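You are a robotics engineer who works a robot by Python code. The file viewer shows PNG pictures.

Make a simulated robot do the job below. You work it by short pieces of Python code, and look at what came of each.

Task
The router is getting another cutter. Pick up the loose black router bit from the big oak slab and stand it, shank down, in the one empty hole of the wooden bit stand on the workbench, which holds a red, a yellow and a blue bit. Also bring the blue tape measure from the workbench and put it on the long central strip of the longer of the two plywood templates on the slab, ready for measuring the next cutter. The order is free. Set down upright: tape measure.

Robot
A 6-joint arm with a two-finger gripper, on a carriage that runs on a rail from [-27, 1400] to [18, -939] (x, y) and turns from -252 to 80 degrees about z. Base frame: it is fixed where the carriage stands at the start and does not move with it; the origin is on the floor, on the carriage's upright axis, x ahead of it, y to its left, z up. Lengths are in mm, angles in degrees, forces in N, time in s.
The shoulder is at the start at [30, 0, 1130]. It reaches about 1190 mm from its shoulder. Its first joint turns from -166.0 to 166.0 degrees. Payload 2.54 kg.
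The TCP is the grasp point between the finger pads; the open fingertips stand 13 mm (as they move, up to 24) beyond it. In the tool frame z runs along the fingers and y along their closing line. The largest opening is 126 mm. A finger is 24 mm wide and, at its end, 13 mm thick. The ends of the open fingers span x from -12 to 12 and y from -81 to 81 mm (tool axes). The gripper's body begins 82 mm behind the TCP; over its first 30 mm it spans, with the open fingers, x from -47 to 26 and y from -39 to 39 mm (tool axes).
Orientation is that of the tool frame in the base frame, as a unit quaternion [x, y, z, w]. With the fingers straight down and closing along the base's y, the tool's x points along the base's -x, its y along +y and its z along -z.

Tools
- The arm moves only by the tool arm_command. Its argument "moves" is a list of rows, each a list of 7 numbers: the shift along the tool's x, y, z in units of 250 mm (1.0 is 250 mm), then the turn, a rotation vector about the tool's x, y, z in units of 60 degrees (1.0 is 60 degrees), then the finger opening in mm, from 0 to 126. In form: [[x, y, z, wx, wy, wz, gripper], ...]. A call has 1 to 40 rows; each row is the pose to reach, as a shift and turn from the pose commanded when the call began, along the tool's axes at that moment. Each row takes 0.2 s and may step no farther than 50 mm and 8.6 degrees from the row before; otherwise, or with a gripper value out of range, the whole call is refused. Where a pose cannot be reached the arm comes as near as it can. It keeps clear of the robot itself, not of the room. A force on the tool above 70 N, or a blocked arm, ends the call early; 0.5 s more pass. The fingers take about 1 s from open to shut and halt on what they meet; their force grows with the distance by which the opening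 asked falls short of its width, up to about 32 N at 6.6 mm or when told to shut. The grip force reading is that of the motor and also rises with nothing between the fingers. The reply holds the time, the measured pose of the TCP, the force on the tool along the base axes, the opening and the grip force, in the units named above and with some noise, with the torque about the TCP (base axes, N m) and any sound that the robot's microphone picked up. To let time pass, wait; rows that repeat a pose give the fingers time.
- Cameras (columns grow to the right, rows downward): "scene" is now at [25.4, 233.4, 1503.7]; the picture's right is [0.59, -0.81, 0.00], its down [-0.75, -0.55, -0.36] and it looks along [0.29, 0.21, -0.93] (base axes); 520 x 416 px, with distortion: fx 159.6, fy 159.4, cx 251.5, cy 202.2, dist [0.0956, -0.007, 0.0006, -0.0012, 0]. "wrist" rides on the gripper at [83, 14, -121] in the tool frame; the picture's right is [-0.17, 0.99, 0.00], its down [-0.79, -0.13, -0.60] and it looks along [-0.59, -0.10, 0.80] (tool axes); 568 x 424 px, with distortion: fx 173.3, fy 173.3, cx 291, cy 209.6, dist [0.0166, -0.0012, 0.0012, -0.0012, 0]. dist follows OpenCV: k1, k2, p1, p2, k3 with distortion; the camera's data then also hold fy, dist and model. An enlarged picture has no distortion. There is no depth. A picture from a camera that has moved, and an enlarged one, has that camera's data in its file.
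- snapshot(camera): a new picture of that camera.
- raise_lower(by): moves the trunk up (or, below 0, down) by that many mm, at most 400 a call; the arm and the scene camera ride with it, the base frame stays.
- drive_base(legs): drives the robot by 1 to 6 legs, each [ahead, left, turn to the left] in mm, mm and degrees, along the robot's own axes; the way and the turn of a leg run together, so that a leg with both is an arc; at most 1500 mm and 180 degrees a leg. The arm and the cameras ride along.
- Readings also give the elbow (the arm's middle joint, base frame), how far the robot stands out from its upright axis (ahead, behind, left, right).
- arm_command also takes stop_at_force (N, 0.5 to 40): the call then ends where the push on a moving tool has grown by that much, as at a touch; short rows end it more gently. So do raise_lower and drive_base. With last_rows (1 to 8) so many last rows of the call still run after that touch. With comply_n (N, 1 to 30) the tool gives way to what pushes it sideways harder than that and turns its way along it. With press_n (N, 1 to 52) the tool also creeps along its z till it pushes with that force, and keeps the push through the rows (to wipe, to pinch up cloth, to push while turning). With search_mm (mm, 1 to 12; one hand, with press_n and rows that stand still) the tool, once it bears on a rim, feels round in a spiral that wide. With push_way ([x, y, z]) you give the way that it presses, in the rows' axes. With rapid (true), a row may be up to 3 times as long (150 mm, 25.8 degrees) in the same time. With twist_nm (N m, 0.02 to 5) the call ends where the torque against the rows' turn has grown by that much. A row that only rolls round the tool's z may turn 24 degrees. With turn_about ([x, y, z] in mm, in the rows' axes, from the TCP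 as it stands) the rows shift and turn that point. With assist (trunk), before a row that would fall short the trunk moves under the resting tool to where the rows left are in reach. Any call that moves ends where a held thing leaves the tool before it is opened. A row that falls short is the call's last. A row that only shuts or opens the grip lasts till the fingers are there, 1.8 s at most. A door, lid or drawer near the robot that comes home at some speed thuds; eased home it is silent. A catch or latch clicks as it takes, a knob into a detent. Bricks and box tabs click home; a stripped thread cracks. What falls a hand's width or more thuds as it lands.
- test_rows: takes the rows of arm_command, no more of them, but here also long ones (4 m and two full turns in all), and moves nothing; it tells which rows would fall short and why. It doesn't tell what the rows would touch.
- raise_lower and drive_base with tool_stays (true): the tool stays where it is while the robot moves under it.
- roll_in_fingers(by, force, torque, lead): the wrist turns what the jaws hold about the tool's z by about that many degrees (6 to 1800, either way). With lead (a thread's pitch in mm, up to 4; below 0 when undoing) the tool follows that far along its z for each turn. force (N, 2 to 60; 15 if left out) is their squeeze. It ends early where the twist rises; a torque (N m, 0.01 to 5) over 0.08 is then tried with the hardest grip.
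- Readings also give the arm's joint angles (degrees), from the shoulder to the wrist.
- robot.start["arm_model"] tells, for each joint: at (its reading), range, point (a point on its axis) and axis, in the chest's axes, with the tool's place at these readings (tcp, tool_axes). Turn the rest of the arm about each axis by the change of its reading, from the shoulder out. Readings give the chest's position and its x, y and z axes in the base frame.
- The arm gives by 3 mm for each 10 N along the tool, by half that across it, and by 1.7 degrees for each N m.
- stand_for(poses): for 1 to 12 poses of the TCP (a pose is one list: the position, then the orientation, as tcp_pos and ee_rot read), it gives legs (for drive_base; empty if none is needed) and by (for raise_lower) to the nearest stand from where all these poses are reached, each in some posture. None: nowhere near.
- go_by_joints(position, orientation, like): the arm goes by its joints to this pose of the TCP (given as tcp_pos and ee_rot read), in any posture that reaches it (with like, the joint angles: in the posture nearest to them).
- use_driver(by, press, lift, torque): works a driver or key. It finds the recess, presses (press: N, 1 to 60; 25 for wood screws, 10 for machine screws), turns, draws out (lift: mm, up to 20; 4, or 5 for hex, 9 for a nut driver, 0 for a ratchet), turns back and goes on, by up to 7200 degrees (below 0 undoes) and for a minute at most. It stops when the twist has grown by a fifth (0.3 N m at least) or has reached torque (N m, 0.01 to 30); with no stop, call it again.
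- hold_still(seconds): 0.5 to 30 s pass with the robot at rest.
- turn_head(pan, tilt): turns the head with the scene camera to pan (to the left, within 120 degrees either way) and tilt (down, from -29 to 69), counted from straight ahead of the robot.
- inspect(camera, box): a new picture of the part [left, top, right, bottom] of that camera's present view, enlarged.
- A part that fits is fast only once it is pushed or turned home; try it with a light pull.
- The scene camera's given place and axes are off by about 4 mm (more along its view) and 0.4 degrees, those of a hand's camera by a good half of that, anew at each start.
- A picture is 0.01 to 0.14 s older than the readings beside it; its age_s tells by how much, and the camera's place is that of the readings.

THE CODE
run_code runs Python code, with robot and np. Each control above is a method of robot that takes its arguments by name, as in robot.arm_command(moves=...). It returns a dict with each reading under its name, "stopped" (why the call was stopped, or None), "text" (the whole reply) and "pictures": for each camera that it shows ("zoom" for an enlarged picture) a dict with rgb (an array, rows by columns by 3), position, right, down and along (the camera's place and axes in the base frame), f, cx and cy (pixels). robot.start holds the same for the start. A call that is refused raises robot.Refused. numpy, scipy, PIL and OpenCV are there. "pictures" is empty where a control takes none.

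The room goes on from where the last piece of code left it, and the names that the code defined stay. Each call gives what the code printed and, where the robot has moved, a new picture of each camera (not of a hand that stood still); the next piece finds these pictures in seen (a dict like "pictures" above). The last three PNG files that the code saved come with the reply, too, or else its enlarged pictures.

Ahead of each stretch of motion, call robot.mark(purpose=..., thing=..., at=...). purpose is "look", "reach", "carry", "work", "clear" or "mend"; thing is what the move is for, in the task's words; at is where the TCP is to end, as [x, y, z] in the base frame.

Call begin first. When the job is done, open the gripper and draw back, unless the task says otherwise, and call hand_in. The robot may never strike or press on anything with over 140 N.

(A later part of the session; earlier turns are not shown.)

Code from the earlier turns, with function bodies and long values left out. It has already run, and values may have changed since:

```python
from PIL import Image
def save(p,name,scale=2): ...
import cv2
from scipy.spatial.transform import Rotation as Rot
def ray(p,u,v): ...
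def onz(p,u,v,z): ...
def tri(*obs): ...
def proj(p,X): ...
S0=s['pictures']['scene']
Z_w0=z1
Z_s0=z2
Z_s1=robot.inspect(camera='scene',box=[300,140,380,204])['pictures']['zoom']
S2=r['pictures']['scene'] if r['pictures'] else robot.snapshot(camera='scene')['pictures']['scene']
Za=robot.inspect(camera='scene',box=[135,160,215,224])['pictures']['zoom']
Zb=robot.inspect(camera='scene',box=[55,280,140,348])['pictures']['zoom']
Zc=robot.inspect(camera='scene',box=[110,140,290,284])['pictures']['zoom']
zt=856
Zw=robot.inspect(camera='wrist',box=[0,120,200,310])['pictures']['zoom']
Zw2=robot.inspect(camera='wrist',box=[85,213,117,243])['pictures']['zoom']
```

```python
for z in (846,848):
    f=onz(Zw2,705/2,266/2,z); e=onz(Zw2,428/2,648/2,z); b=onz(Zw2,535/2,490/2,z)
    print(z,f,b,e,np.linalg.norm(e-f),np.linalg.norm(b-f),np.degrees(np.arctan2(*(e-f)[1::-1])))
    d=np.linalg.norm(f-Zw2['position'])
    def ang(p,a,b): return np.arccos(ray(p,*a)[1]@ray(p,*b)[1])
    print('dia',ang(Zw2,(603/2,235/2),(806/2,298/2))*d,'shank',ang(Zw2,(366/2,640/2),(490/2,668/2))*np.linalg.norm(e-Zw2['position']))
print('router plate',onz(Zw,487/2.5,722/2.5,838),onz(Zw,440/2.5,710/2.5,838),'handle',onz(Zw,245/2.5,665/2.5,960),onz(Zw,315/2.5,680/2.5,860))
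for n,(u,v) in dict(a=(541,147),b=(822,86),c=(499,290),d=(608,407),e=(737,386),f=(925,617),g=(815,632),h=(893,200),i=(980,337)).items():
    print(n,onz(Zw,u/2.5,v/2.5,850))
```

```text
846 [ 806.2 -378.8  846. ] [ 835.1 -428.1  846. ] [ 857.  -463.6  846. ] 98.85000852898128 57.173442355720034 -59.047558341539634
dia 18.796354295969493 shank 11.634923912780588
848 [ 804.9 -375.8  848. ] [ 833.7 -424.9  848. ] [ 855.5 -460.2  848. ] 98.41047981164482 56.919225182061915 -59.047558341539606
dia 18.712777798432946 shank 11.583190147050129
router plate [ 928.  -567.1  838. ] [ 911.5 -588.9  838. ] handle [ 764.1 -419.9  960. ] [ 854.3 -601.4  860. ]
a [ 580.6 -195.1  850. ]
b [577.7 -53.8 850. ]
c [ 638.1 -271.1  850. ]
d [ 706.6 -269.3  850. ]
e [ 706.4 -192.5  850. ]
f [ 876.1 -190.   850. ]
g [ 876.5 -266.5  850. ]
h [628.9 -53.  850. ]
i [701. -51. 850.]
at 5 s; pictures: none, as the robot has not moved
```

```python
from scipy.spatial.transform import Slerp
from scipy.interpolate import CubicSpline
def Rz(d): return Rot.from_euler('z',d,degrees=True)
def Ry(d): return Rot.from_euler('y',d,degrees=True)
def Rx(d): return Rot.from_euler('x',d,degrees=True)
DOWN=Rot.from_quat([0,1,0,0])
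def ori(yaw,lean=0):  # yaw 0: camera toward -x; lean>0: fingers point toward the yaw direction, camera below
    return Rz(yaw)*Ry(-lean)*DOWN
L1,L2,LW,LT=447.2,412.8,100.,235.7
def ik(P,R,base=(0,0,0),sz=1130):
    B=Rz(base[2]); P=B.inv().apply(np.array(P,float)-[base[0],base[1],sz]); R=B.inv()*R
    W=P-LT*R.apply([0,0,1])-[30,0,0]
    az=np.degrees(np.arctan2(W[1],W[0])); rr=np.hypot(W[0],W[1])-LW; d=np.hypot(rr,W[2])
    if d>L1+L2: return None
    th=np.degrees(np.arctan2(rr,W[2]))
    q2=th-np.degrees(np.arccos((L1**2+d*d-L2**2)/(2*L1*d))); q3=th+np.degrees(np.arccos((L2**2+d*d-L1**2)/(2*L2*d)))
    M=Rz(-az)*R*(Ry(-90)*DOWN).inv()
    e=M.as_euler('XYX',degrees=True)
    return np.array([-az,q2,q3,e[0],e[1],e[2]])
print(ik([610.4,281.4,1175],DOWN))
# hole size and neighbours
zb=800
hc=[onz(Za,u/2,v/2,830) for u,v in [(218,582),(246,566),(270,580),(243,598)]]
print(np.array(hc))
print('stand top',[onz(Za,u/2,v/2,830) for u,v in [(159,596),(247,640),(538,435)]],'bottom',onz(Za,265/2,678/2,800),onz(Za,553/2,482/2,800))
print('block foot',[onz(Za,u/2,v/2,800) for u,v in [(368,688),(445,722),(548,645)]])
for z in (890,900,910): print('block top',z,[onz(Za,u/2,v/2,z) for u,v in [(280,490),(400,538),(482,475),(365,434)]])
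print('tape',[onz(Zb,u/2,v/2,870) for u,v in [(335,435),(605,378)]])
sdir=np.array([np.cos(np.radians(-59)),np.sin(np.radians(-59)),0])
face=np.array([806.5,-380,847.])
for a in (30,35):
    print('pick',a,ik(face+sdir*20+[0,0,18],ori(-59,a)))
    for h in (110,120,135,150):
        Ri=ori(h,90-a)*Rz(180)
        for by in (200,350,500,650):
            print(a,h,by,ik([-1020,655,880],Ri,(-0.019*by,by,-180)),ik([-1020,655,880],Ri,(-0.019*by,by,-180),1030))
```

```text
[-25.9  20.4 109.6  -0.   90.   25.9]
[[-1038.8   656.7   830. ]
 [-1037.6   672.1   830. ]
 [-1016.9   671.1   830. ]
 [-1016.5   655.2   830. ]]
stand top [array([-1055.2,   634.7,   830. ]), array([-986.4,  635.8,  830. ]), array([-996.2,  826.6,  830. ])] bottom [-991.9  637.3  800. ] [-992.7  823.3  800. ]
block foot [array([-940. ,  658.6,  800. ]), array([-885.8,  661.6,  800. ]), array([-886.3,  726.6,  800. ])]
block top 890 [array([-992.5,  684.3,  890. ]), array([-909.1,  689.1,  890. ]), array([-915.1,  742.7,  890. ]), array([-995.3,  736.1,  890. ])]
block top 900 [array([-978.2,  678. ,  900. ]), array([-896.1,  682.7,  900. ]), array([-902. ,  735.5,  900. ]), array([-981.,  729.,  900.])]
block top 910 [array([-963.9,  671.7,  910. ]), array([-883.1,  676.3,  910. ]), array([-888.9,  728.3,  910. ]), array([-966.6,  721.9,  910. ])]
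tape [array([-654.4,  174.1,  870. ]), array([-603.6,  220. ,  870. ])]
pick 30 [ 22.2  59.8 133.8 -19.1  66.4  40.8]
30 110 200 None [  16.    85.7   99.2  -54.5   59.4 -110. ]
30 110 350 [   7.1   84.9  114.7  -57.    66.8 -104.3] [   7.1   75.7  110.3  -57.    66.8 -104.3]
30 110 500 [ -2.3  82.9 117.  -58.8  74.7 -99.1] [ -2.3  73.8 112.3 -58.8  74.7 -99.1]
30 110 650 [-11.6  86.4 112.8 -59.7  82.8 -94.2] [-11.6  77.1 108.7 -59.7  82.8 -94.2]
30 120 200 [  17.5   86.4  112.8  -49.5   50.3 -118.6] [  17.5   77.1  108.7  -49.5   50.3 -118.6]
30 120 350 [   8.3   79.1  121.6  -53.7   57.6 -111.5] [   8.3   70.2  116.4  -53.7   57.6 -111.5]
30 120 500 [  -1.4   77.3  123.9  -56.7   65.5 -105.2] [  -1.4   68.4  118.5  -56.7   65.5 -105.2]
30 120 650 [-11.1  79.4 121.3 -58.6  73.7 -99.7] [-11.1  70.5 116.1 -58.6  73.7 -99.7]
30 135 200 [  20.3   80.2  120.2  -35.9   38.1 -137.3] [  20.3   71.3  115.1  -35.9   38.1 -137.3]
30 135 350 [  10.8   74.   128.2  -44.2   44.2 -126.4] [  10.8   65.1  122.3  -44.2   44.2 -126.4]
30 135 500 [   0.7   71.9  131.1  -50.4   51.7 -117.2] [   0.7   62.8  124.9  -50.4   51.7 -117.2]
30 135 650 [  -9.5   72.9  129.7  -54.7   59.8 -109.6] [  -9.5   63.9  123.7  -54.7   59.8 -109.6]
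30 150 200 [  23.6   77.9  123.1  -11.    30.6 -167.3] [  23.6   69.   117.7  -11.    30.6 -167.3]
30 150 350 [  14.1   71.4  131.8  -25.4   33.6 -150.4] [  14.1   62.3  125.6  -25.4   33.6 -150.4]
30 150 500 [   3.8   68.7  135.6  -37.4   39.  -135.4] [   3.8   59.4  129.   -37.4   39.  -135.4]
30 150 650 [  -6.9   68.8  135.4  -46.1   46.2 -123.7] [  -6.9   59.5  128.9  -46.1   46.2 -123.7]
pick 35 [ 21.4  59.5 136.4 -23.1  63.   43.2]
35 110 200 None None
35 110 350 [   7.7   84.2  112.8  -51.7   67.6 -106.7] [   7.7   75.5  107.9  -51.7   67.6 -106.7]
35 110 500 [  -1.7   81.8  115.6  -53.6   75.1 -100.8] [  -1.7   73.2  110.5  -53.6   75.1 -100.8]
35 110 650 [-11.   85.  111.9 -54.7  82.6 -95.2] [-11.   76.1 107.2 -54.7  82.6 -95.2]
35 120 200 [  17.9   86.8  109.7  -43.7   52.6 -122.4] [  17.9   77.8  105.4  -43.7   52.6 -122.4]
35 120 350 [   8.8   78.6  119.5  -48.    59.1 -114.8] [   8.8   70.   114.   -48.    59.1 -114.8]
35 120 500 [  -0.8   76.4  122.2  -51.3   66.4 -107.8] [  -0.8   67.9  116.4  -51.3   66.4 -107.8]
35 120 650 [ -10.4   78.3  119.9  -53.4   74.1 -101.5] [ -10.4   69.8  114.3  -53.4   74.1 -101.5]
35 135 200 [  20.5   80.3  117.4  -30.6   41.8 -141.6] [  20.5   71.8  112.   -30.6   41.8 -141.6]
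35 135 350 [  11.3   73.5  125.8  -38.4   47.1 -130.6] [  11.3   64.9  119.7  -38.4   47.1 -130.6]
35 135 500 [   1.3   71.1  128.9  -44.6   53.7 -120.9] [   1.3   62.4  122.6  -44.6   53.7 -120.9]
35 135 650 [  -8.9   72.   127.8  -49.1   61.1 -112.7] [  -8.9   63.3  121.5  -49.1   61.1 -112.7]
35 150 200 [  23.6   78.   120.2   -9.    35.5 -169. ] [  23.6   69.4  114.6   -9.    35.5 -169. ]
35 150 350 [  14.3   70.9  129.2  -21.1   37.9 -153.9] [  14.3   62.2  122.8  -21.1   37.9 -153.9]
35 150 500 [   4.1   68.   133.2  -31.9   42.5 -139.8] [   4.1   59.   126.4  -31.9   42.5 -139.8]
35 150 650 [  -6.4   68.   133.2  -40.3   48.8 -127.8] [  -6.4   59.   126.4  -40.3   48.8 -127.8]
at 5 s; pictures: none, as the robot has not moved
```

```python
from scipy.spatial.transform import RotationSpline
from scipy.interpolate import PchipInterpolator
st=dict(P=np.array([610.4,281.4,1175.0]),R=DOWN,g=125.)
def sync(r):
    st['P']=np.array(r['tcp_pos'],float); st['R']=Rot.from_quat(r['ee_rot'])
def plan(wps,vmax=44.,wmax=7.6,ramp=3.0,nmin=2):
    Ps=[st['P']]+[np.array(w[0],float) for w in wps]; Rs=[st['R']]+[w[1] for w in wps]; gs=[st['g']]+[w[2] for w in wps]
    t=[0]
    for i in range(1,len(Ps)):
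        t.append(t[-1]+max(np.linalg.norm(Ps[i]-Ps[i-1])/vmax,np.degrees((Rs[i-1].inv()*Rs[i]).magnitude())/wmax,1e-3))
    t=np.array(t); tt=np.linspace(0,t[-1],600)
    fP=PchipInterpolator(t,np.array(Ps)); RR=Rot.concatenate(Rs)
    fR=Slerp(t,RR) if len(t)==2 else RotationSpline(t,RR)
    PP=fP(tt); RRs=fR(tt)
    ds=np.maximum(np.linalg.norm(np.diff(PP,axis=0),axis=1)/vmax,np.degrees((RRs[:-1].inv()*RRs[1:]).magnitude())/wmax)+1e-9
    S=np.r_[0,np.cumsum(ds)]
    rp=min(ramp,max(S[-1],1.)); n=max(nmin,int(np.ceil(S[-1]+rp)))
    x=(np.arange(n)+.5); v=np.minimum(1,np.minimum(x,n-x)/rp); v=np.sin(v*np.pi/2)**1.5
    c=np.cumsum(v)/v.sum()*S[-1]
    tk=np.clip(np.interp(c,S,tt),0,t[-1]); tk[-1]=t[-1]
    return [(fP(k),fR(k),float(np.interp(k,t,gs))) for k in tk]
def rows_of(path):
    Ri=st['R'].inv()
    return [[float(x) for x in list(Ri.apply(P-st['P'])/250)+list(np.degrees((Ri*R).as_rotvec())/60)+[g]] for P,R,g in path]
def brief(r):
    print({k:r.get(k) for k in ('stopped','time_s','tcp_pos','ee_rot','force','moment','opening','gripper_force','joint angles','robot x, y, heading','trunk travel left (down, up)')})
    for l in r['text'].split('\n'):
        if l.split(':')[0] not in ('time_s','tcp_pos','ee_rot','force','moment','opening','gripper_force','joint angles','robot x, y, heading','trunk travel left (down, up)','elbow','stands out','chest position','chest axes','head pan, tilt'): print('  >',l)
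def run(path,**kw):
    r=robot.arm_command(moves=rows_of(path),**kw); brief(r)
    if r['stopped']: sync(r)
    else: st['P'],st['R']=np.array(path[-1][0]),path[-1][1]
    st['g']=path[-1][2]
    return r
A=30
Rg=ori(-59,A)
def tcp_for(corner,R,ext=24.,side=12.):  # TCP when the fingertip's lowest corner is at 'corner'
    return np.array(corner)-R.apply([side,0,ext])
gp=face+sdir*27
corner=gp.copy(); corner[2]=839.
Pg=tcp_for(corner,Rg); print(Pg)
Ppre=Pg+[0,0,85]-sdir*15
path=plan([(Ppre,Rg,50)])
print(len(path),robot.test_rows(moves=rows_of(path))['text'])
robot.mark(purpose='reach',thing='black router bit',at=[float(x) for x in Ppre])
r=run(path)
W1=robot.snapshot(camera='wrist')['pictures']['wrist']
c=proj(W1,face+sdir*50)[0]; print(c)
Zw1=robot.inspect(camera='wrist',box=[int(c[0]-60),int(c[1]-45),int(c[0]+60),int(c[1]+45)])['pictures']['zoom']
save(W1,'a.png',2.5);save(Zw1,'b.png',2)
```

```text
[ 819.6 -401.8  865.8]
20 every row is in reach
{'stopped': None, 'time_s': 9.2, 'tcp_pos': [811.2, -387.2, 950.9], 'ee_rot': [0.475, 0.841, -0.128, 0.224], 'force': [0.5, 0.3, 0.0], 'moment': [-0.03, -0.02, 0.01], 'opening': 49.3, 'gripper_force': 0.2, 'joint angles': [21.7, 51.4, 0.0, 127.7, -19.2, 66.7, 41.1], 'robot x, y, heading': [1.4, 0.9, -0.2], 'trunk travel left (down, up)': [-350.0, 140.0]}
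  > joints allow a turn about the tool's z of: [130.0, -210.0]
[289.3 145.1]
at 9 s; pictures: scene, wrist, a.png, b.png
```

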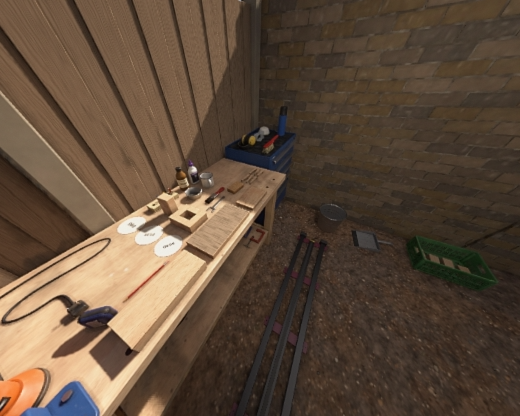

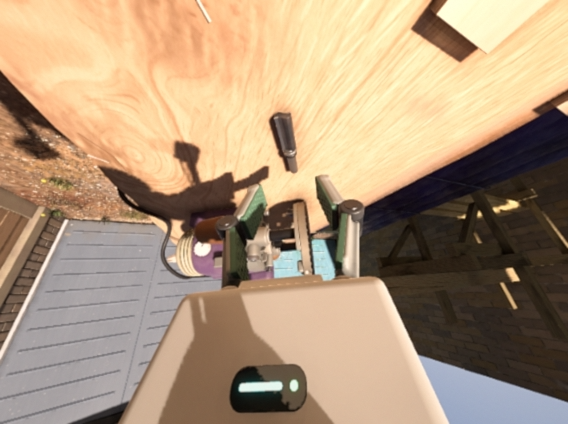

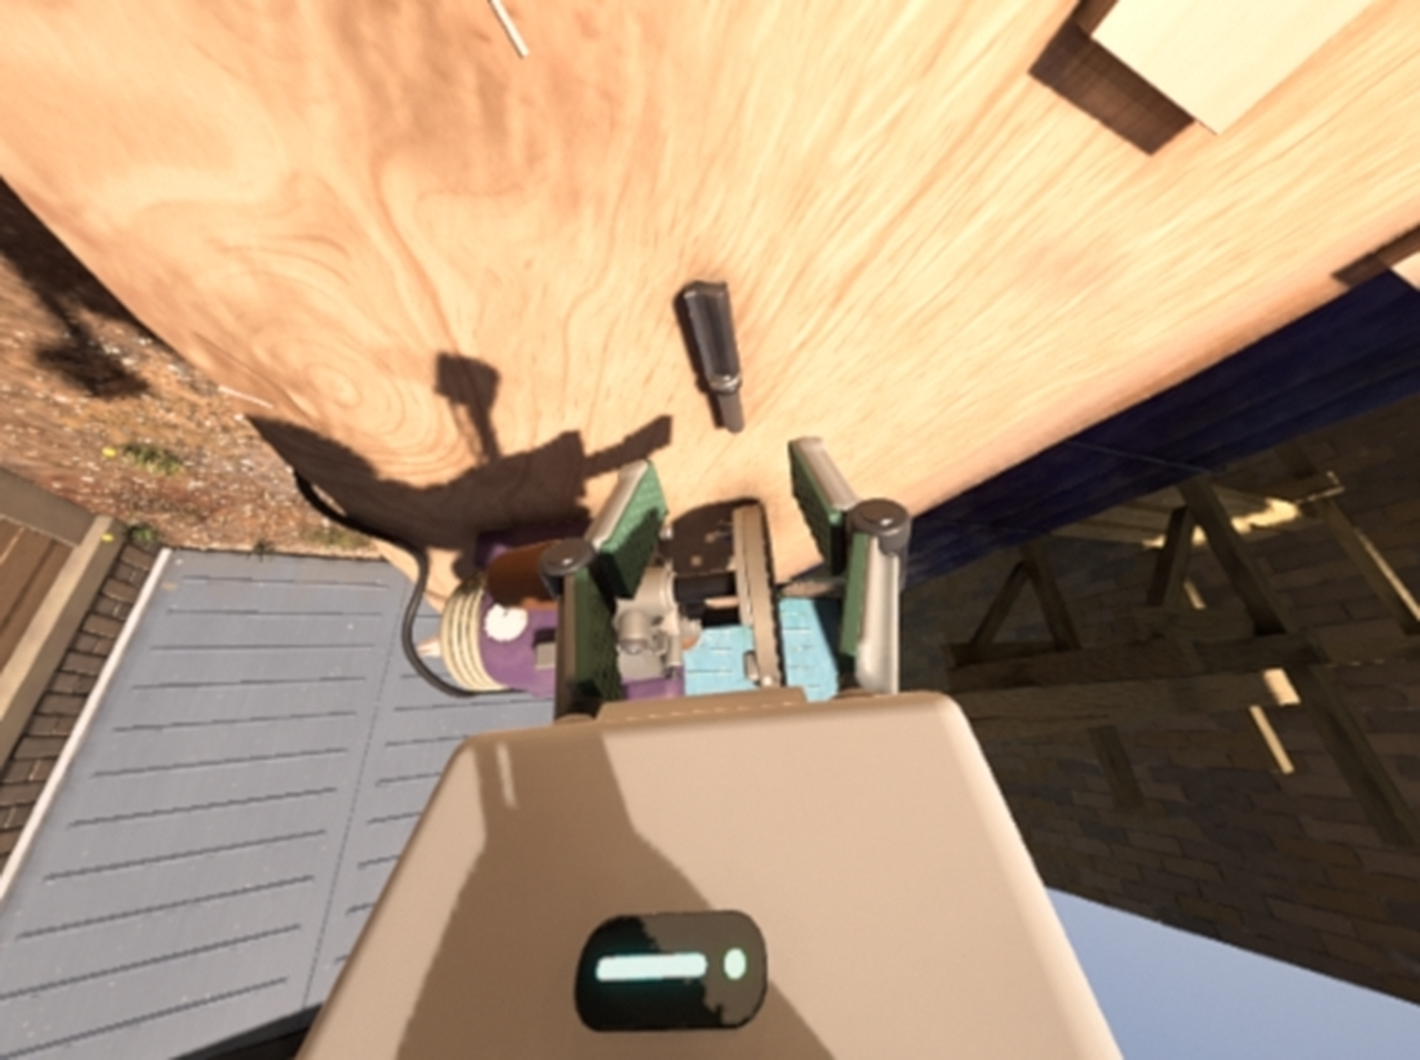

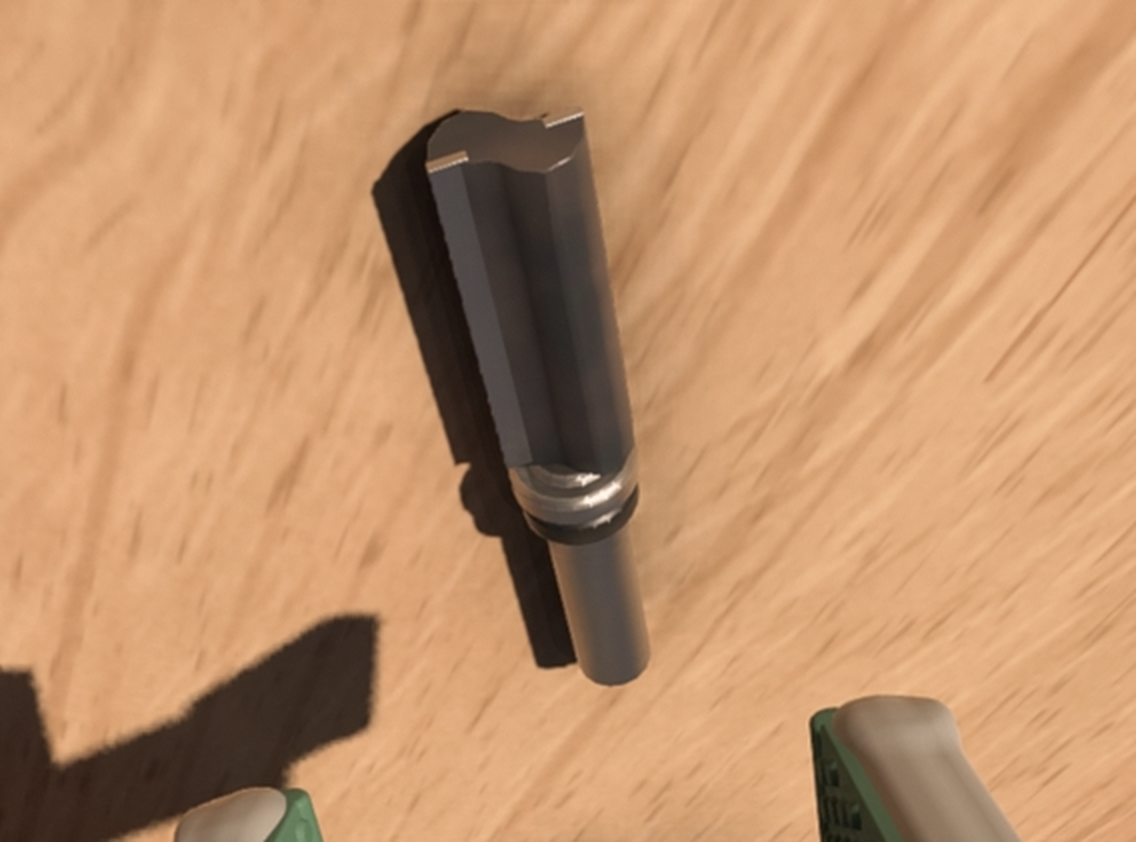

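```python
print('face',tri((Zw2,705/2,266/2),(Zw1,505/2,141/2)))
print('tipL',tri((Zw2,603/2,235/2),(Zw1,427/2,167/2)))
print('tipR',tri((Zw2,806/2,298/2),(Zw1,583/2,114/2)))
print('end',tri((Zw2,428/2,648/2),(Zw1,614/2,658/2)))
print('spl',tri((Z_w0,550/1.5,136/1.5),(W1,524/2.5,55/2.5)))
print('tmpl',tri((Zw,815/2.5,632/2.5),(W1,1093/2.5,38/2.5)),tri((Zw,878/2.5,703/2.5),(W1,1218/2.5,132/2.5)))
print('router corner',tri((Zw,487/2.5,722/2.5),(W1,760/2.5,503/2.5)))
Pm=np.array(r['tcp_pos']);Rm=Rot.from_quat(r['ee_rot'])
def tool_ray(p,u,v,P,R):
    o,d=ray(p,u,v); return R.inv().apply(o-P),R.inv().apply(d)
for u,v,y in ((812/2,712/2,24.6),(305/2,792/2,-24.6)):
    o,d=tool_ray(Zw1,u,v,Pm,Rm); print(o,o+d*(y-o[1])/d[1],o+d*(12-o[0])/d[0])
from PIL import ImageDraw
def overlay(p,pts,name,scale=2,lines=()):
    im=Image.fromarray(np.asarray(p['rgb']).astype(np.uint8)); im=im.resize((int(im.width*scale),int(im.height*scale)),Image.LANCZOS)
    dr=ImageDraw.Draw(im)
    if len(pts):
        for u,v in (proj(p,pts)+.5)*scale: dr.ellipse([u-3,v-3,u+3,v+3],outline=(0,255,0))
    for L in lines: dr.line([tuple(x) for x in (proj(p,L)+.5)*scale],fill=(255,0,0))
    im.save(name)
Zf=robot.inspect(camera='wrist',box=[215,160,375,280])['pictures']['zoom']
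lines=[Pm+Rm.apply([[12,y,-20],[12,y,23],[-12,y,23],[-12,y,-20]]) for y in (24.6,-24.6)]
overlay(Zf,[Pm],'a.png',2,lines)
```

```text
face (array([ 811.9, -392.5,  836.9]), [0.1, 0.1])
tipL (array([ 803.6, -396.9,  839.5]), [0.2, 0.2])
tipR (array([ 820.1, -387.4,  834.7]), [0.3, 0.3])
end (array([ 870.4, -492.2,  829.2]), [0.9, 0.9])
spl (array([ 751.5, -335.7,  819. ]), [19.2, 19.2])
tmpl (array([ 884.6, -275.8,  844.3]), [2.8, 2.8]) (array([ 950.4, -273.6,  846.6]), [2.1, 2.1])
router corner (array([ 935.2, -581.6,  834.4]), [3.8, 3.8])
[  82.5   12.9 -122.2] [ 1.  24.6 40.8] [12.  23.  18.8]
[  82.5   12.9 -122.2] [ 14.8 -24.6  12.4] [ 12.  -26.1  18. ]
at 9 s; pictures: a.png
```

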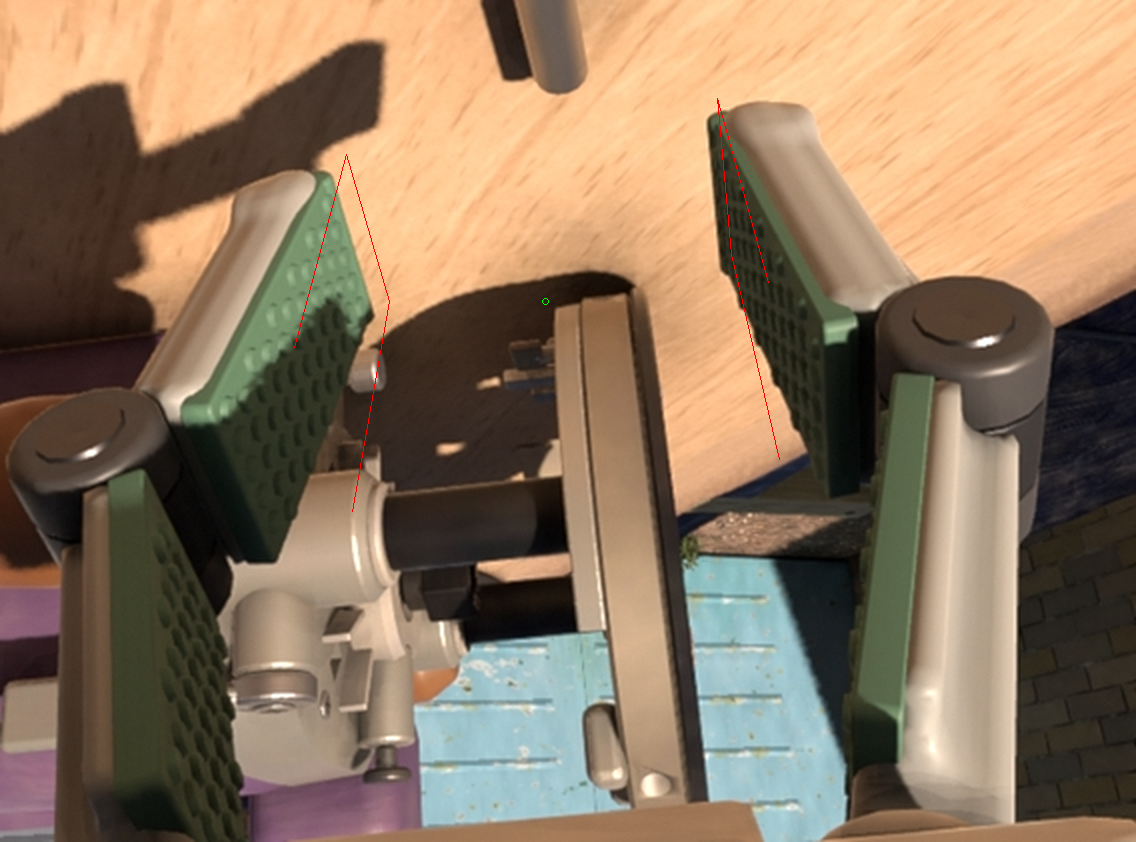

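```python
for n,(u,v) in dict(Ltip=(328,175),Ltip2=(373,315),Lbase=(212,413),Lbase2=(275,560),Rtip=(710,120),Rtip2=(722,272),Rbase=(824,328),Rbase2=(828,493)).items():
    o,d=tool_ray(Zf,u/2,v/2,Pm,Rm); x=12 if not n.endswith('2') else -12
    print(n,o+d*(x-o[0])/d[0], o+d*(x*.8-o[0])/d[0])
print('face',tri((Z_s0,565/1.5,292/1.5),(Zw1,505/2,141/2)))
print('tipR',tri((Z_s0,550/1.5,272/1.5),(Zw1,583/2,114/2)))
print('tipL',tri((Z_s0,580/1.5,309/1.5),(Zw1,427/2,167/2)))
print('spl',tri((Z_s0,382/1.5,368/1.5),(W1,524/2.5,55/2.5)),tri((Z_w0,410/1.5,107/1.5),(W1,524/2.5,55/2.5)))
for z in (838,842,846,850):
    a=onz(Zw1,427/2,167/2,z+2.4);b=onz(Zw1,583/2,114/2,z-2.4);f=onz(Zw1,505/2,141/2,z);e=onz(Zw1,614/2,658/2,z)
    print(z,np.linalg.norm(a-b),f,e,np.linalg.norm(e-f),np.degrees(np.arctan2(*(e-f)[1::-1])))
print(Zw1['position'],Zw1['along'],Zw1['f'],Zw1['cx'],Zw1['cy'])
```

```text
Ltip [ 12.  -26.3  17.6] [  9.6 -27.6  22.4]
Ltip2 [-12.  -26.5  19.9] [ -9.6 -25.5  16.3]
Lbase [ 12.  -31.3 -29.5] [  9.6 -32.8 -26.4]
Lbase2 [-12.  -32.7 -26.5] [ -9.6 -31.5 -29. ]
Rtip [12. 23. 17.] [ 9.6 23.4 21.7]
Rtip2 [-12.   22.9  18.7] [-9.6 22.7 15.1]
Rbase [ 12.   28.6 -28.9] [  9.6  29.1 -25.7]
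Rbase2 [-12.   28.9 -26.3] [ -9.6  28.5 -28.8]
face (array([ 807.8, -383.3,  849.9]), [0.0, 0.0])
tipR (array([ 815.2, -377.8,  848.8]), [0.2, 0.2])
tipL (array([ 799.7, -387. ,  852.9]), [0.1, 0.1])
spl (array([ 737.9, -339.1,  840.3]), [0.5, 0.5]) (array([ 737.7, -342.7,  831.2]), [1.0, 1.0])
838 19.994630615796964 [ 811.6 -391.6  838. ] [ 865.9 -481.7  838. ] 105.15557365862476 -58.94427309251254
842 19.56420043173761 [ 810.3 -388.8  842. ] [ 863.3 -476.9  842. ] 102.78853767306201 -58.94427309251256
846 19.134746069518002 [ 809. -386.  846.] [ 860.8 -472.1  846. ] 100.42150168749927 -58.944273092512525
850 18.706334737125303 [ 807.7 -383.2  850. ] [ 858.3 -467.2  850. ] 98.05446570193652 -58.94427309251255
[ 754.1 -267.  1015.7] [ 0.4 -0.8 -0.4] 814.9 292.8 513.2
at 9 s; pictures: none, as the robot has not moved
```

```python
face=np.array([808.5,-385.0,847.5]); sdir=np.array([np.cos(np.radians(-58.9)),np.sin(np.radians(-58.9)),0]); ndir=np.array([-sdir[1],sdir[0],0])
Rg=ori(-58.9,30)
corner=face+sdir*24; corner[2]=838.8
Pg=tcp_for(corner,Rg,20,11.5)+Rg.apply([0,1.0,0]); print(Pg)
robot.mark(purpose='reach',thing='black router bit',at=[float(x) for x in Pg])
r=run(plan([(Pg+[0,0,10],Rg,36)],vmax=30))
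W2=robot.snapshot(camera='wrist')['pictures']['wrist']
Zw3=robot.inspect(camera='wrist',box=[235,155,355,245])['pictures']['zoom']
overlay(Zw3,[face,face+sdir*51,face+sdir*99.5],'a.png',2)
```

```text
[ 821.7 -405.   861.9]
{'stopped': None, 'time_s': 10.8, 'tcp_pos': [822.9, -405.3, 873.1], 'ee_rot': [0.474, 0.841, -0.129, 0.225], 'force': [-0.8, -0.1, 0.3], 'moment': [-0.05, -0.01, 0.03], 'opening': 35.4, 'gripper_force': 0.0, 'joint angles': [22.6, 59.9, 0.0, 132.2, -18.9, 66.4, 40.2], 'robot x, y, heading': [1.4, 0.9, -0.2], 'trunk travel left (down, up)': [-350.0, 140.0]}
  > joints allow a turn about the tool's z of: [130.0, -210.0]
at 11 s; pictures: scene, wrist, a.png
```

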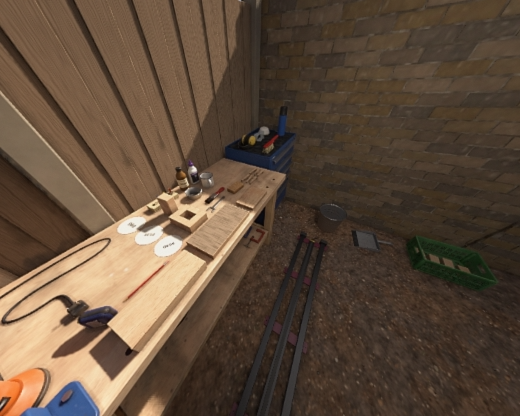

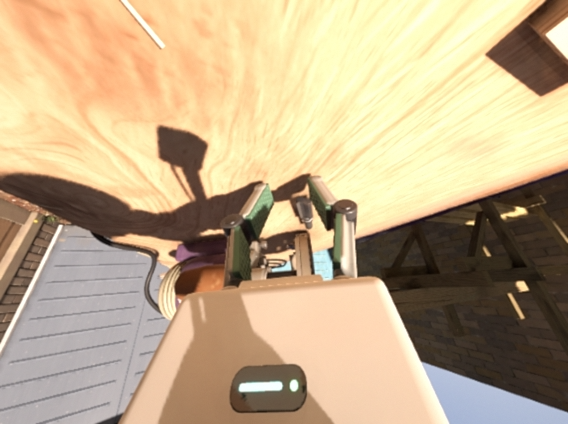

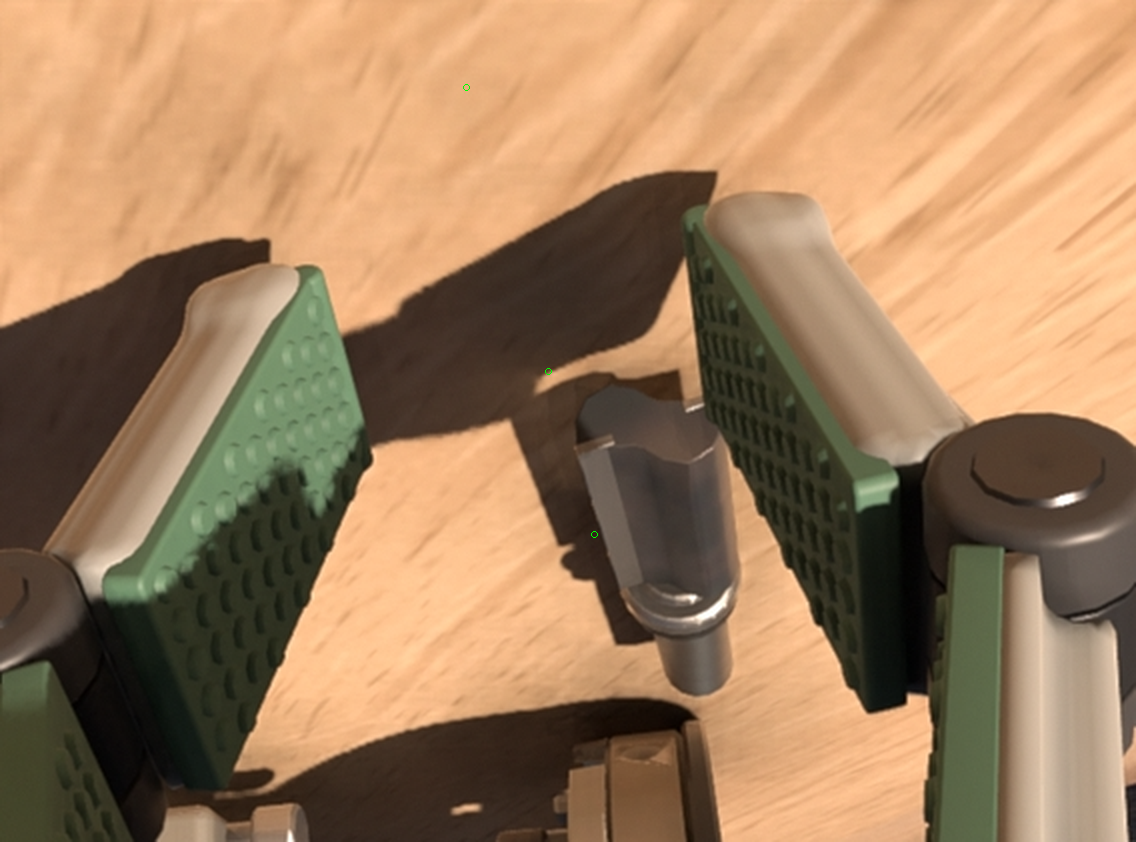

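```python
print('face',tri((Zw3,648/2,424/2),(Zw1,505/2,141/2)))
print('spl',tri((W2,163,47),(W1,524/2.5,55/2.5)),tri((W2,163,47),(Z_s0,382/1.5,368/1.5)))
print('tmpl',tri((W2,530,22),(W1,1093/2.5,38/2.5)))
for z in (838,847.5,855):
    a=onz(Zw3,577/2,449/2,z+2.4);b=onz(Zw3,716/2,398/2,z-2.4);f=onz(Zw3,648/2,424/2,z);e=onz(Zw3,697/2,665/2,z)
    print(z,np.linalg.norm(a-b),f,e,np.linalg.norm(e-f),np.degrees(np.arctan2(*(e-f)[1::-1])))
print(Zw3['position'],Zw3['along'],Zw3['f'],Zw3['cx'],Zw3['cy'],Zw3['age_s'])
W2b=robot.snapshot(camera='wrist')['pictures']['wrist']
def ortho(p,z,x0,x1,y0,y1,res=0.4):
    xs=np.arange(x1,x0,-res); ys=np.arange(y1,y0,-res)
    X,Y=np.meshgrid(xs,ys,indexing='ij'); pts=np.stack([X.ravel(),Y.ravel(),np.full(X.size,z)],1)
    uv=proj(p,pts).reshape(X.shape+(2,)).astype(np.float32)
    return cv2.remap(np.asarray(p['rgb']).astype(np.uint8),uv[...,0],uv[...,1],cv2.INTER_CUBIC)
Image.fromarray(np.hstack([ortho(p,838,700,980,-600,-300,0.6) for p in (Zw,W1,W2b)])).save('a.png')
save(W2b,'b.png',2.5)
```

```text
face (array([ 793.9, -344.1,  902.4]), [4.0, 4.0])
spl (array([ 737.2, -341.2,  835.9]), [0.3, 0.3]) (array([ 738.1, -338.6,  840.1]), [0.1, 0.1])
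tmpl (array([ 909.3, -275.8,  816.1]), [1.7, 1.7])
838 19.84397100913316 [ 861.7 -454.6  838. ] [ 918.6 -546.3  838. ] 107.9023435882426 -58.216448779466376
847.5 18.021028445940317 [ 852.2 -437.9  847.5] [ 903.4 -520.6  847.5] 97.29082946724581 -58.21644877946639
855 16.634877254936168 [ 844.6 -424.6  855. ] [ 891.4 -500.2  855. ] 88.91331831909018 -58.216448779466425
[ 764.3 -284.4  934.6] [ 0.4 -0.8 -0.4] 812.0 265.0 255.7 0.034
at 11 s; pictures: a.png, b.png
```

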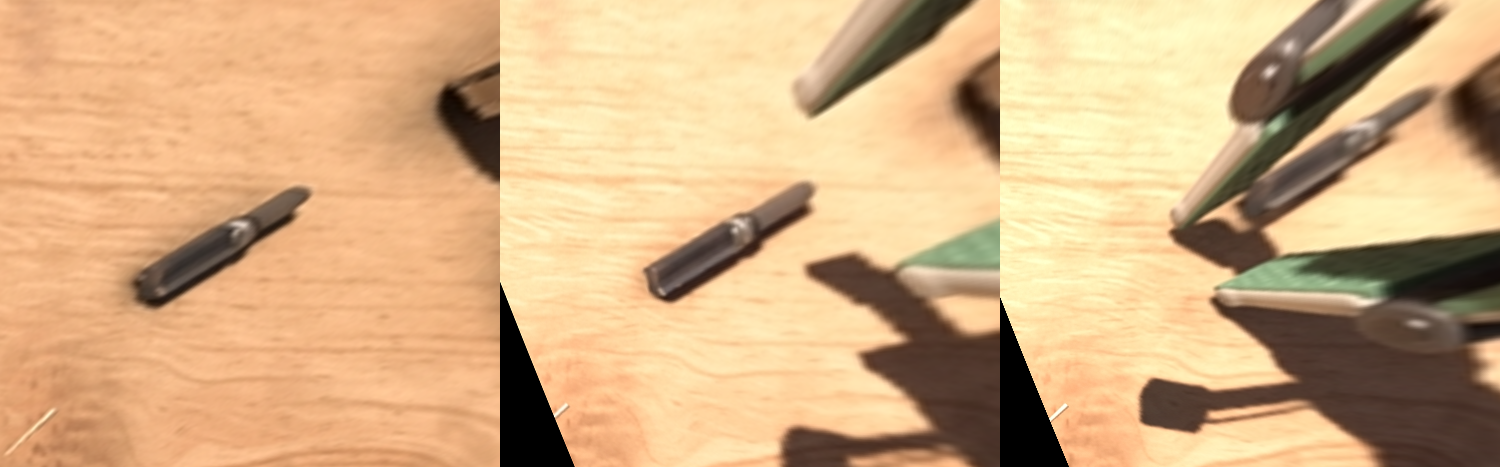

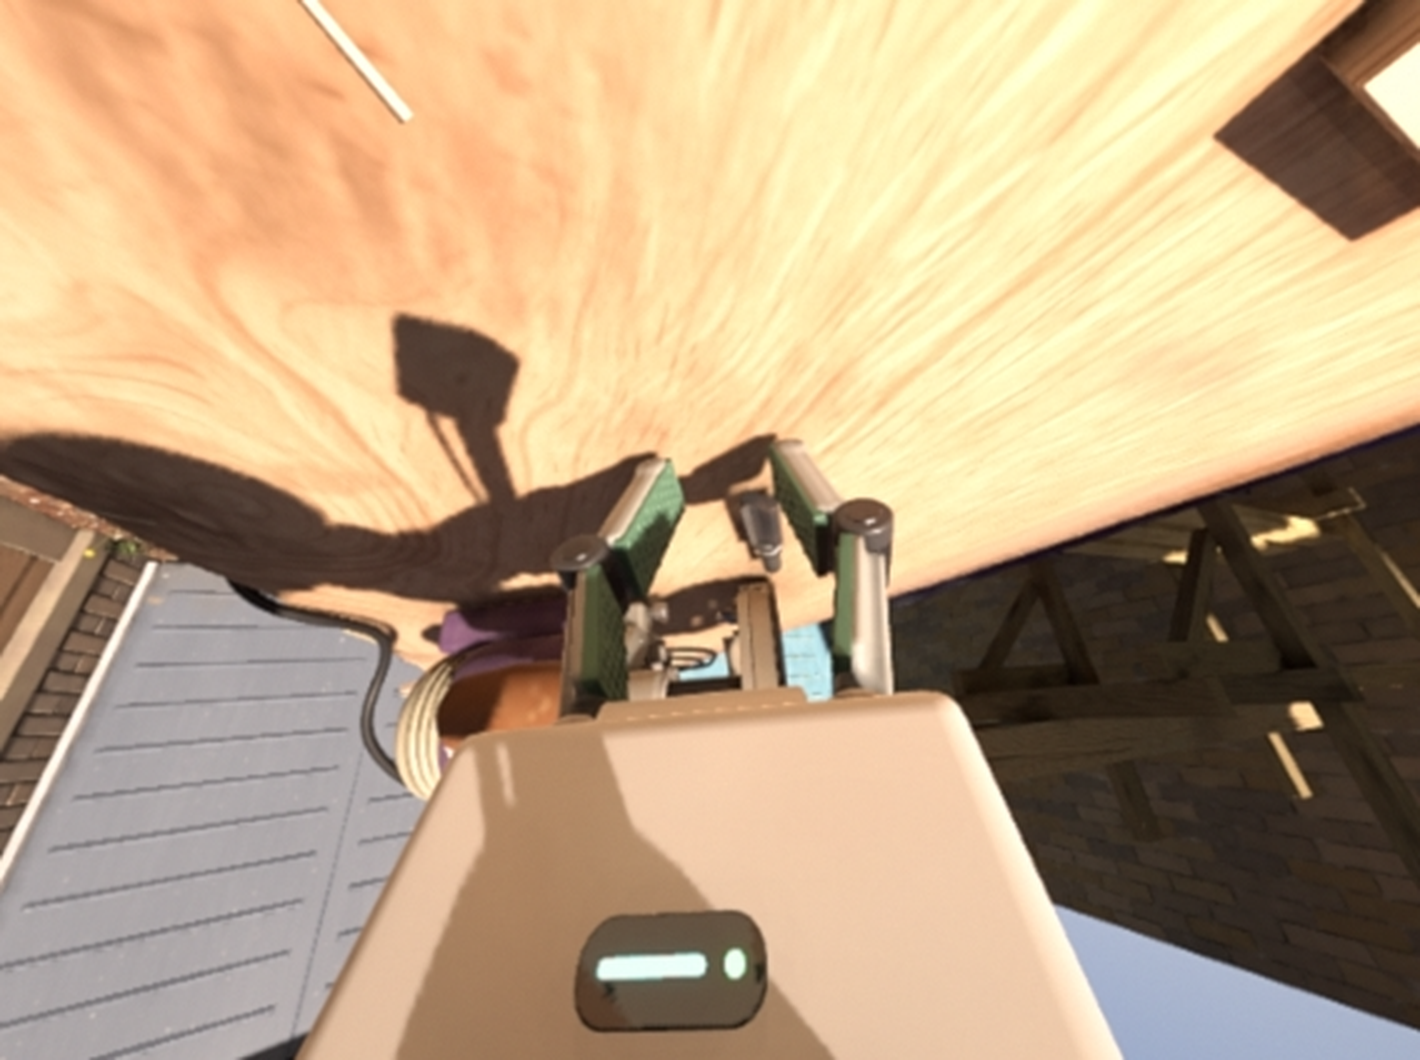

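```python
face=onz(Zw3,648/2,424/2,846.5); az=-58.3
sdir=np.array([np.cos(np.radians(az)),np.sin(np.radians(az)),0]); ndir=np.array([-sdir[1],sdir[0],0])
Rg=ori(az,30)
corner=face+sdir*24; corner[2]=838.5
Pg=tcp_for(corner,Rg,20,11.5)+Rg.apply([0,1.2,0]); print(face,Pg)
robot.mark(purpose='mend',thing='black router bit',at=[float(x) for x in Pg])
mid=st['P']+sdir*25+ndir*8+[0,0,10]
r=run(plan([(mid,Rg,40),(Pg+[0,0,10],Rg,38)],vmax=25))
W3=robot.snapshot(camera='wrist')['pictures']['wrist']
Zw4=robot.inspect(camera='wrist',box=[235,145,355,235])['pictures']['zoom']
overlay(Zw4,[face,face+sdir*51,face+sdir*99.5],'a.png',2)
```

```text
[ 853.2 -439.6  846.5] [ 866.8 -459.4  861.6]
{'stopped': None, 'time_s': 12.6, 'tcp_pos': [867.0, -459.3, 871.5], 'ee_rot': [0.471, 0.843, -0.125, 0.228], 'force': [0.0, -0.3, 1.0], 'moment': [-0.02, 0.01, 0.0], 'opening': 37.0, 'gripper_force': 0.3, 'joint angles': [24.8, 66.7, 0.0, 123.9, -17.7, 65.2, 37.6], 'robot x, y, heading': [1.4, 0.9, -0.2], 'trunk travel left (down, up)': [-350.0, 140.0]}
  > joints allow a turn about the tool's z of: [130.0, -210.0]
at 13 s; pictures: scene, wrist, a.png
```

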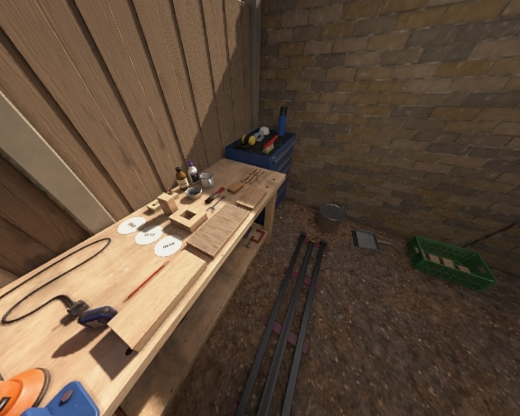

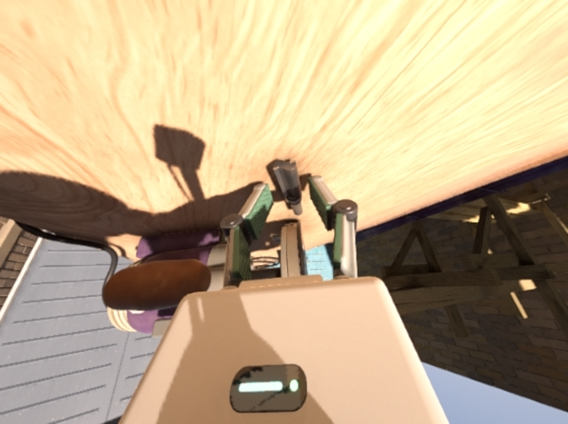

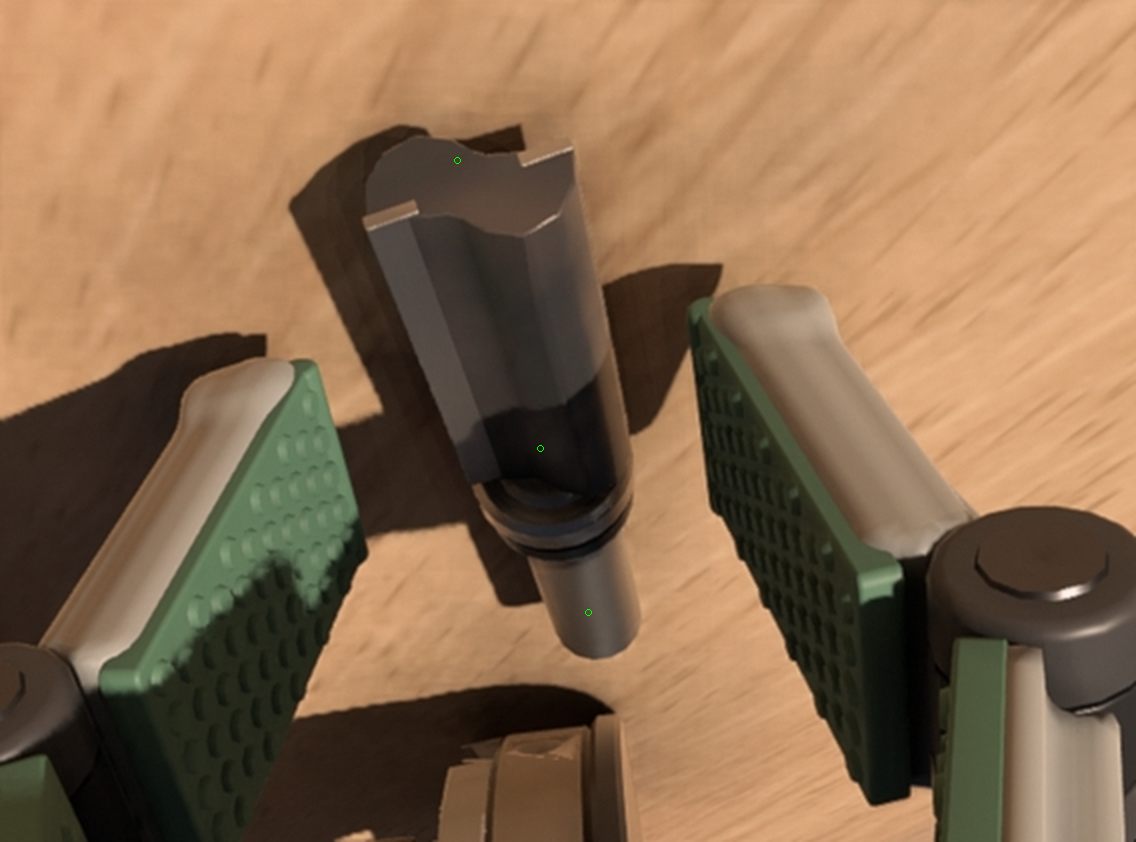

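```python
print('face',tri((Zw3,648/2,424/2),(Zw4,470/2,187/2)))
print('tipL',tri((Zw3,577/2,449/2),(Zw4,366/2,227/2)))
for z in (843,845,846.5,848):
    a=onz(Zw4,366/2,227/2,z+2.4);b=onz(Zw4,574/2,147/2,z-2.4);f=onz(Zw4,470/2,187/2,z);e=onz(Zw4,596/2,620/2,z)
    print(z,np.linalg.norm(a-b),f,e,np.linalg.norm(e-f),np.degrees(np.arctan2(*(e-f)[1::-1])))
# bearing width
def ang(p,a,b): return np.arccos(ray(p,*a)[1]@ray(p,*b)[1])
print(19.05/ang(Zw4,(479/2,500/2),(633/2,470/2)), [np.linalg.norm(onz(Zw4,556/2,485/2,z)-Zw4['position']) for z in (843,845,846.5,848)])
print(19.05/ang(Zw1,(511/2,485/2),(638/2,462/2)), [np.linalg.norm(onz(Zw1,574/2,474/2,z)-Zw1['position']) for z in (843,845,846.5,848)])
Pm=np.array(r['tcp_pos']);Rm=Rot.from_quat(r['ee_rot'])
for n,(u,v) in dict(Ltip=(315,362),Ltip2=(368,548),Rtip=(690,308),Rtip2=(712,508)).items():
    o,d=tool_ray(Zw4,u/2,v/2,Pm,Rm); x=11.4 if not n.endswith('2') else -11.4
    t=o+d*(x-o[0])/d[0]; print(n,t,Pm+Rm.apply(t))
print(Rm.inv().apply(onz(Zw4,470/2,187/2,845.5)-Pm),Rm.inv().apply(onz(Zw4,596/2,620/2,845.5)-Pm))
```

```text
face (array([ 858.3, -448.5,  841.5]), [0.0, 0.0])
tipL (array([ 850.3, -454.2,  843.4]), [0.2, 0.2])
843 19.92308928491841 [ 857.5 -446.6  843. ] [ 911.9 -534.3  843. ] 103.16499021735301 -58.15669000543422
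845 19.499863271215204 [ 856.4 -444.3  845. ] [ 909.6 -530.1  845. ] 100.93198177108998 -58.156690005434164
846.5 19.183436892999577 [ 855.6 -442.6  846.5] [ 908.  -526.9  846.5] 99.25722543639269 -58.15669000543418
848 18.86790936851354 [ 854.8 -440.8  848. ] [ 906.3 -523.7  848. ] 97.58246910169544 -58.15669000543422
197.80906189964213 [np.float64(199.52976830428983), np.float64(195.2109421505173), np.float64(191.97182253518798), np.float64(188.73270291985858)]
254.4749199075217 [np.float64(256.2187107997853), np.float64(253.251499325555), np.float64(251.0260907198823), np.float64(248.80068211420962)]
Ltip [ 11.4 -20.4  20.2] [ 849.9 -470.2  848.2]
Ltip2 [-11.4 -20.3  20.6] [ 860.4 -487.1  859.4]
Rtip [11.4 16.6 19.7] [ 881.2 -450.5  848.8]
Rtip2 [-11.4  16.4  19.1] [ 891.2 -467.2  860.7]
[29.4 -1.2 13. ] [-57.4  -0.9  63.4]
at 13 s; pictures: none, as the robot has not moved
```

```python
Pg=st['P']+sdir*5+Rg.apply([0,0.8,0])+[0,0,-12]
robot.mark(purpose='reach',thing='black router bit',at=[float(x) for x in Pg])
r=run(plan([(Pg,Rg,34)],vmax=6,ramp=1),stop_at_force=5)
if r['stopped']: st['P']=st['P']+[0,0,1]; st['R']=Rg
r=run([(st['P'],Rg,0)])
Zw5=robot.inspect(camera='wrist',box=[235,145,355,235])['pictures']['zoom']
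save(Zw5,'a.png',2)
Pm=np.array(r['tcp_pos']);Rm=Rot.from_quat(r['ee_rot']); G5=(Pm,Rm)
```

```text
{'stopped': "stopped in row 4: the force on the tool changed by as much as was asked; the commanded pose now lies on the row's line, as far along as the tool got", 'time_s': 14.1, 'tcp_pos': [868.1, -462.7, 863.4], 'ee_rot': [0.471, 0.842, -0.126, 0.229], 'force': [0.3, 0.6, 2.0], 'moment': [0.02, -0.01, -0.02], 'opening': 33.2, 'gripper_force': 0.0, 'joint angles': [24.9, 67.8, 0.0, 124.0, -17.7, 65.1, 37.5], 'robot x, y, heading': [1.4, 0.9, -0.2], 'trunk travel left (down, up)': [-350.0, 140.0]}
  > joints allow a turn about the tool's z of: [130.0, -210.0]
  > stopped in row 4: the force on the tool changed by as much as was asked; the commanded pose now lies on the row's line, as far along as the tool got
{'stopped': None, 'time_s': 14.8, 'tcp_pos': [868.0, -462.8, 863.4], 'ee_rot': [0.471, 0.842, -0.126, 0.228], 'force': [-0.6, 0.1, 0.0], 'moment': [-0.02, 0.03, 0.0], 'opening': 17.5, 'gripper_force': 31.5, 'joint angles': [24.9, 67.8, 0.0, 124.0, -17.7, 65.1, 37.5], 'robot x, y, heading': [1.4, 0.9, -0.2], 'trunk travel left (down, up)': [-350.0, 140.0]}
  > mean force: [0.14, -0.11, 0.35]
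  > joints allow a turn about the tool's z of: [130.0, -210.0]
at 15 s; pictures: scene, wrist, a.png
```

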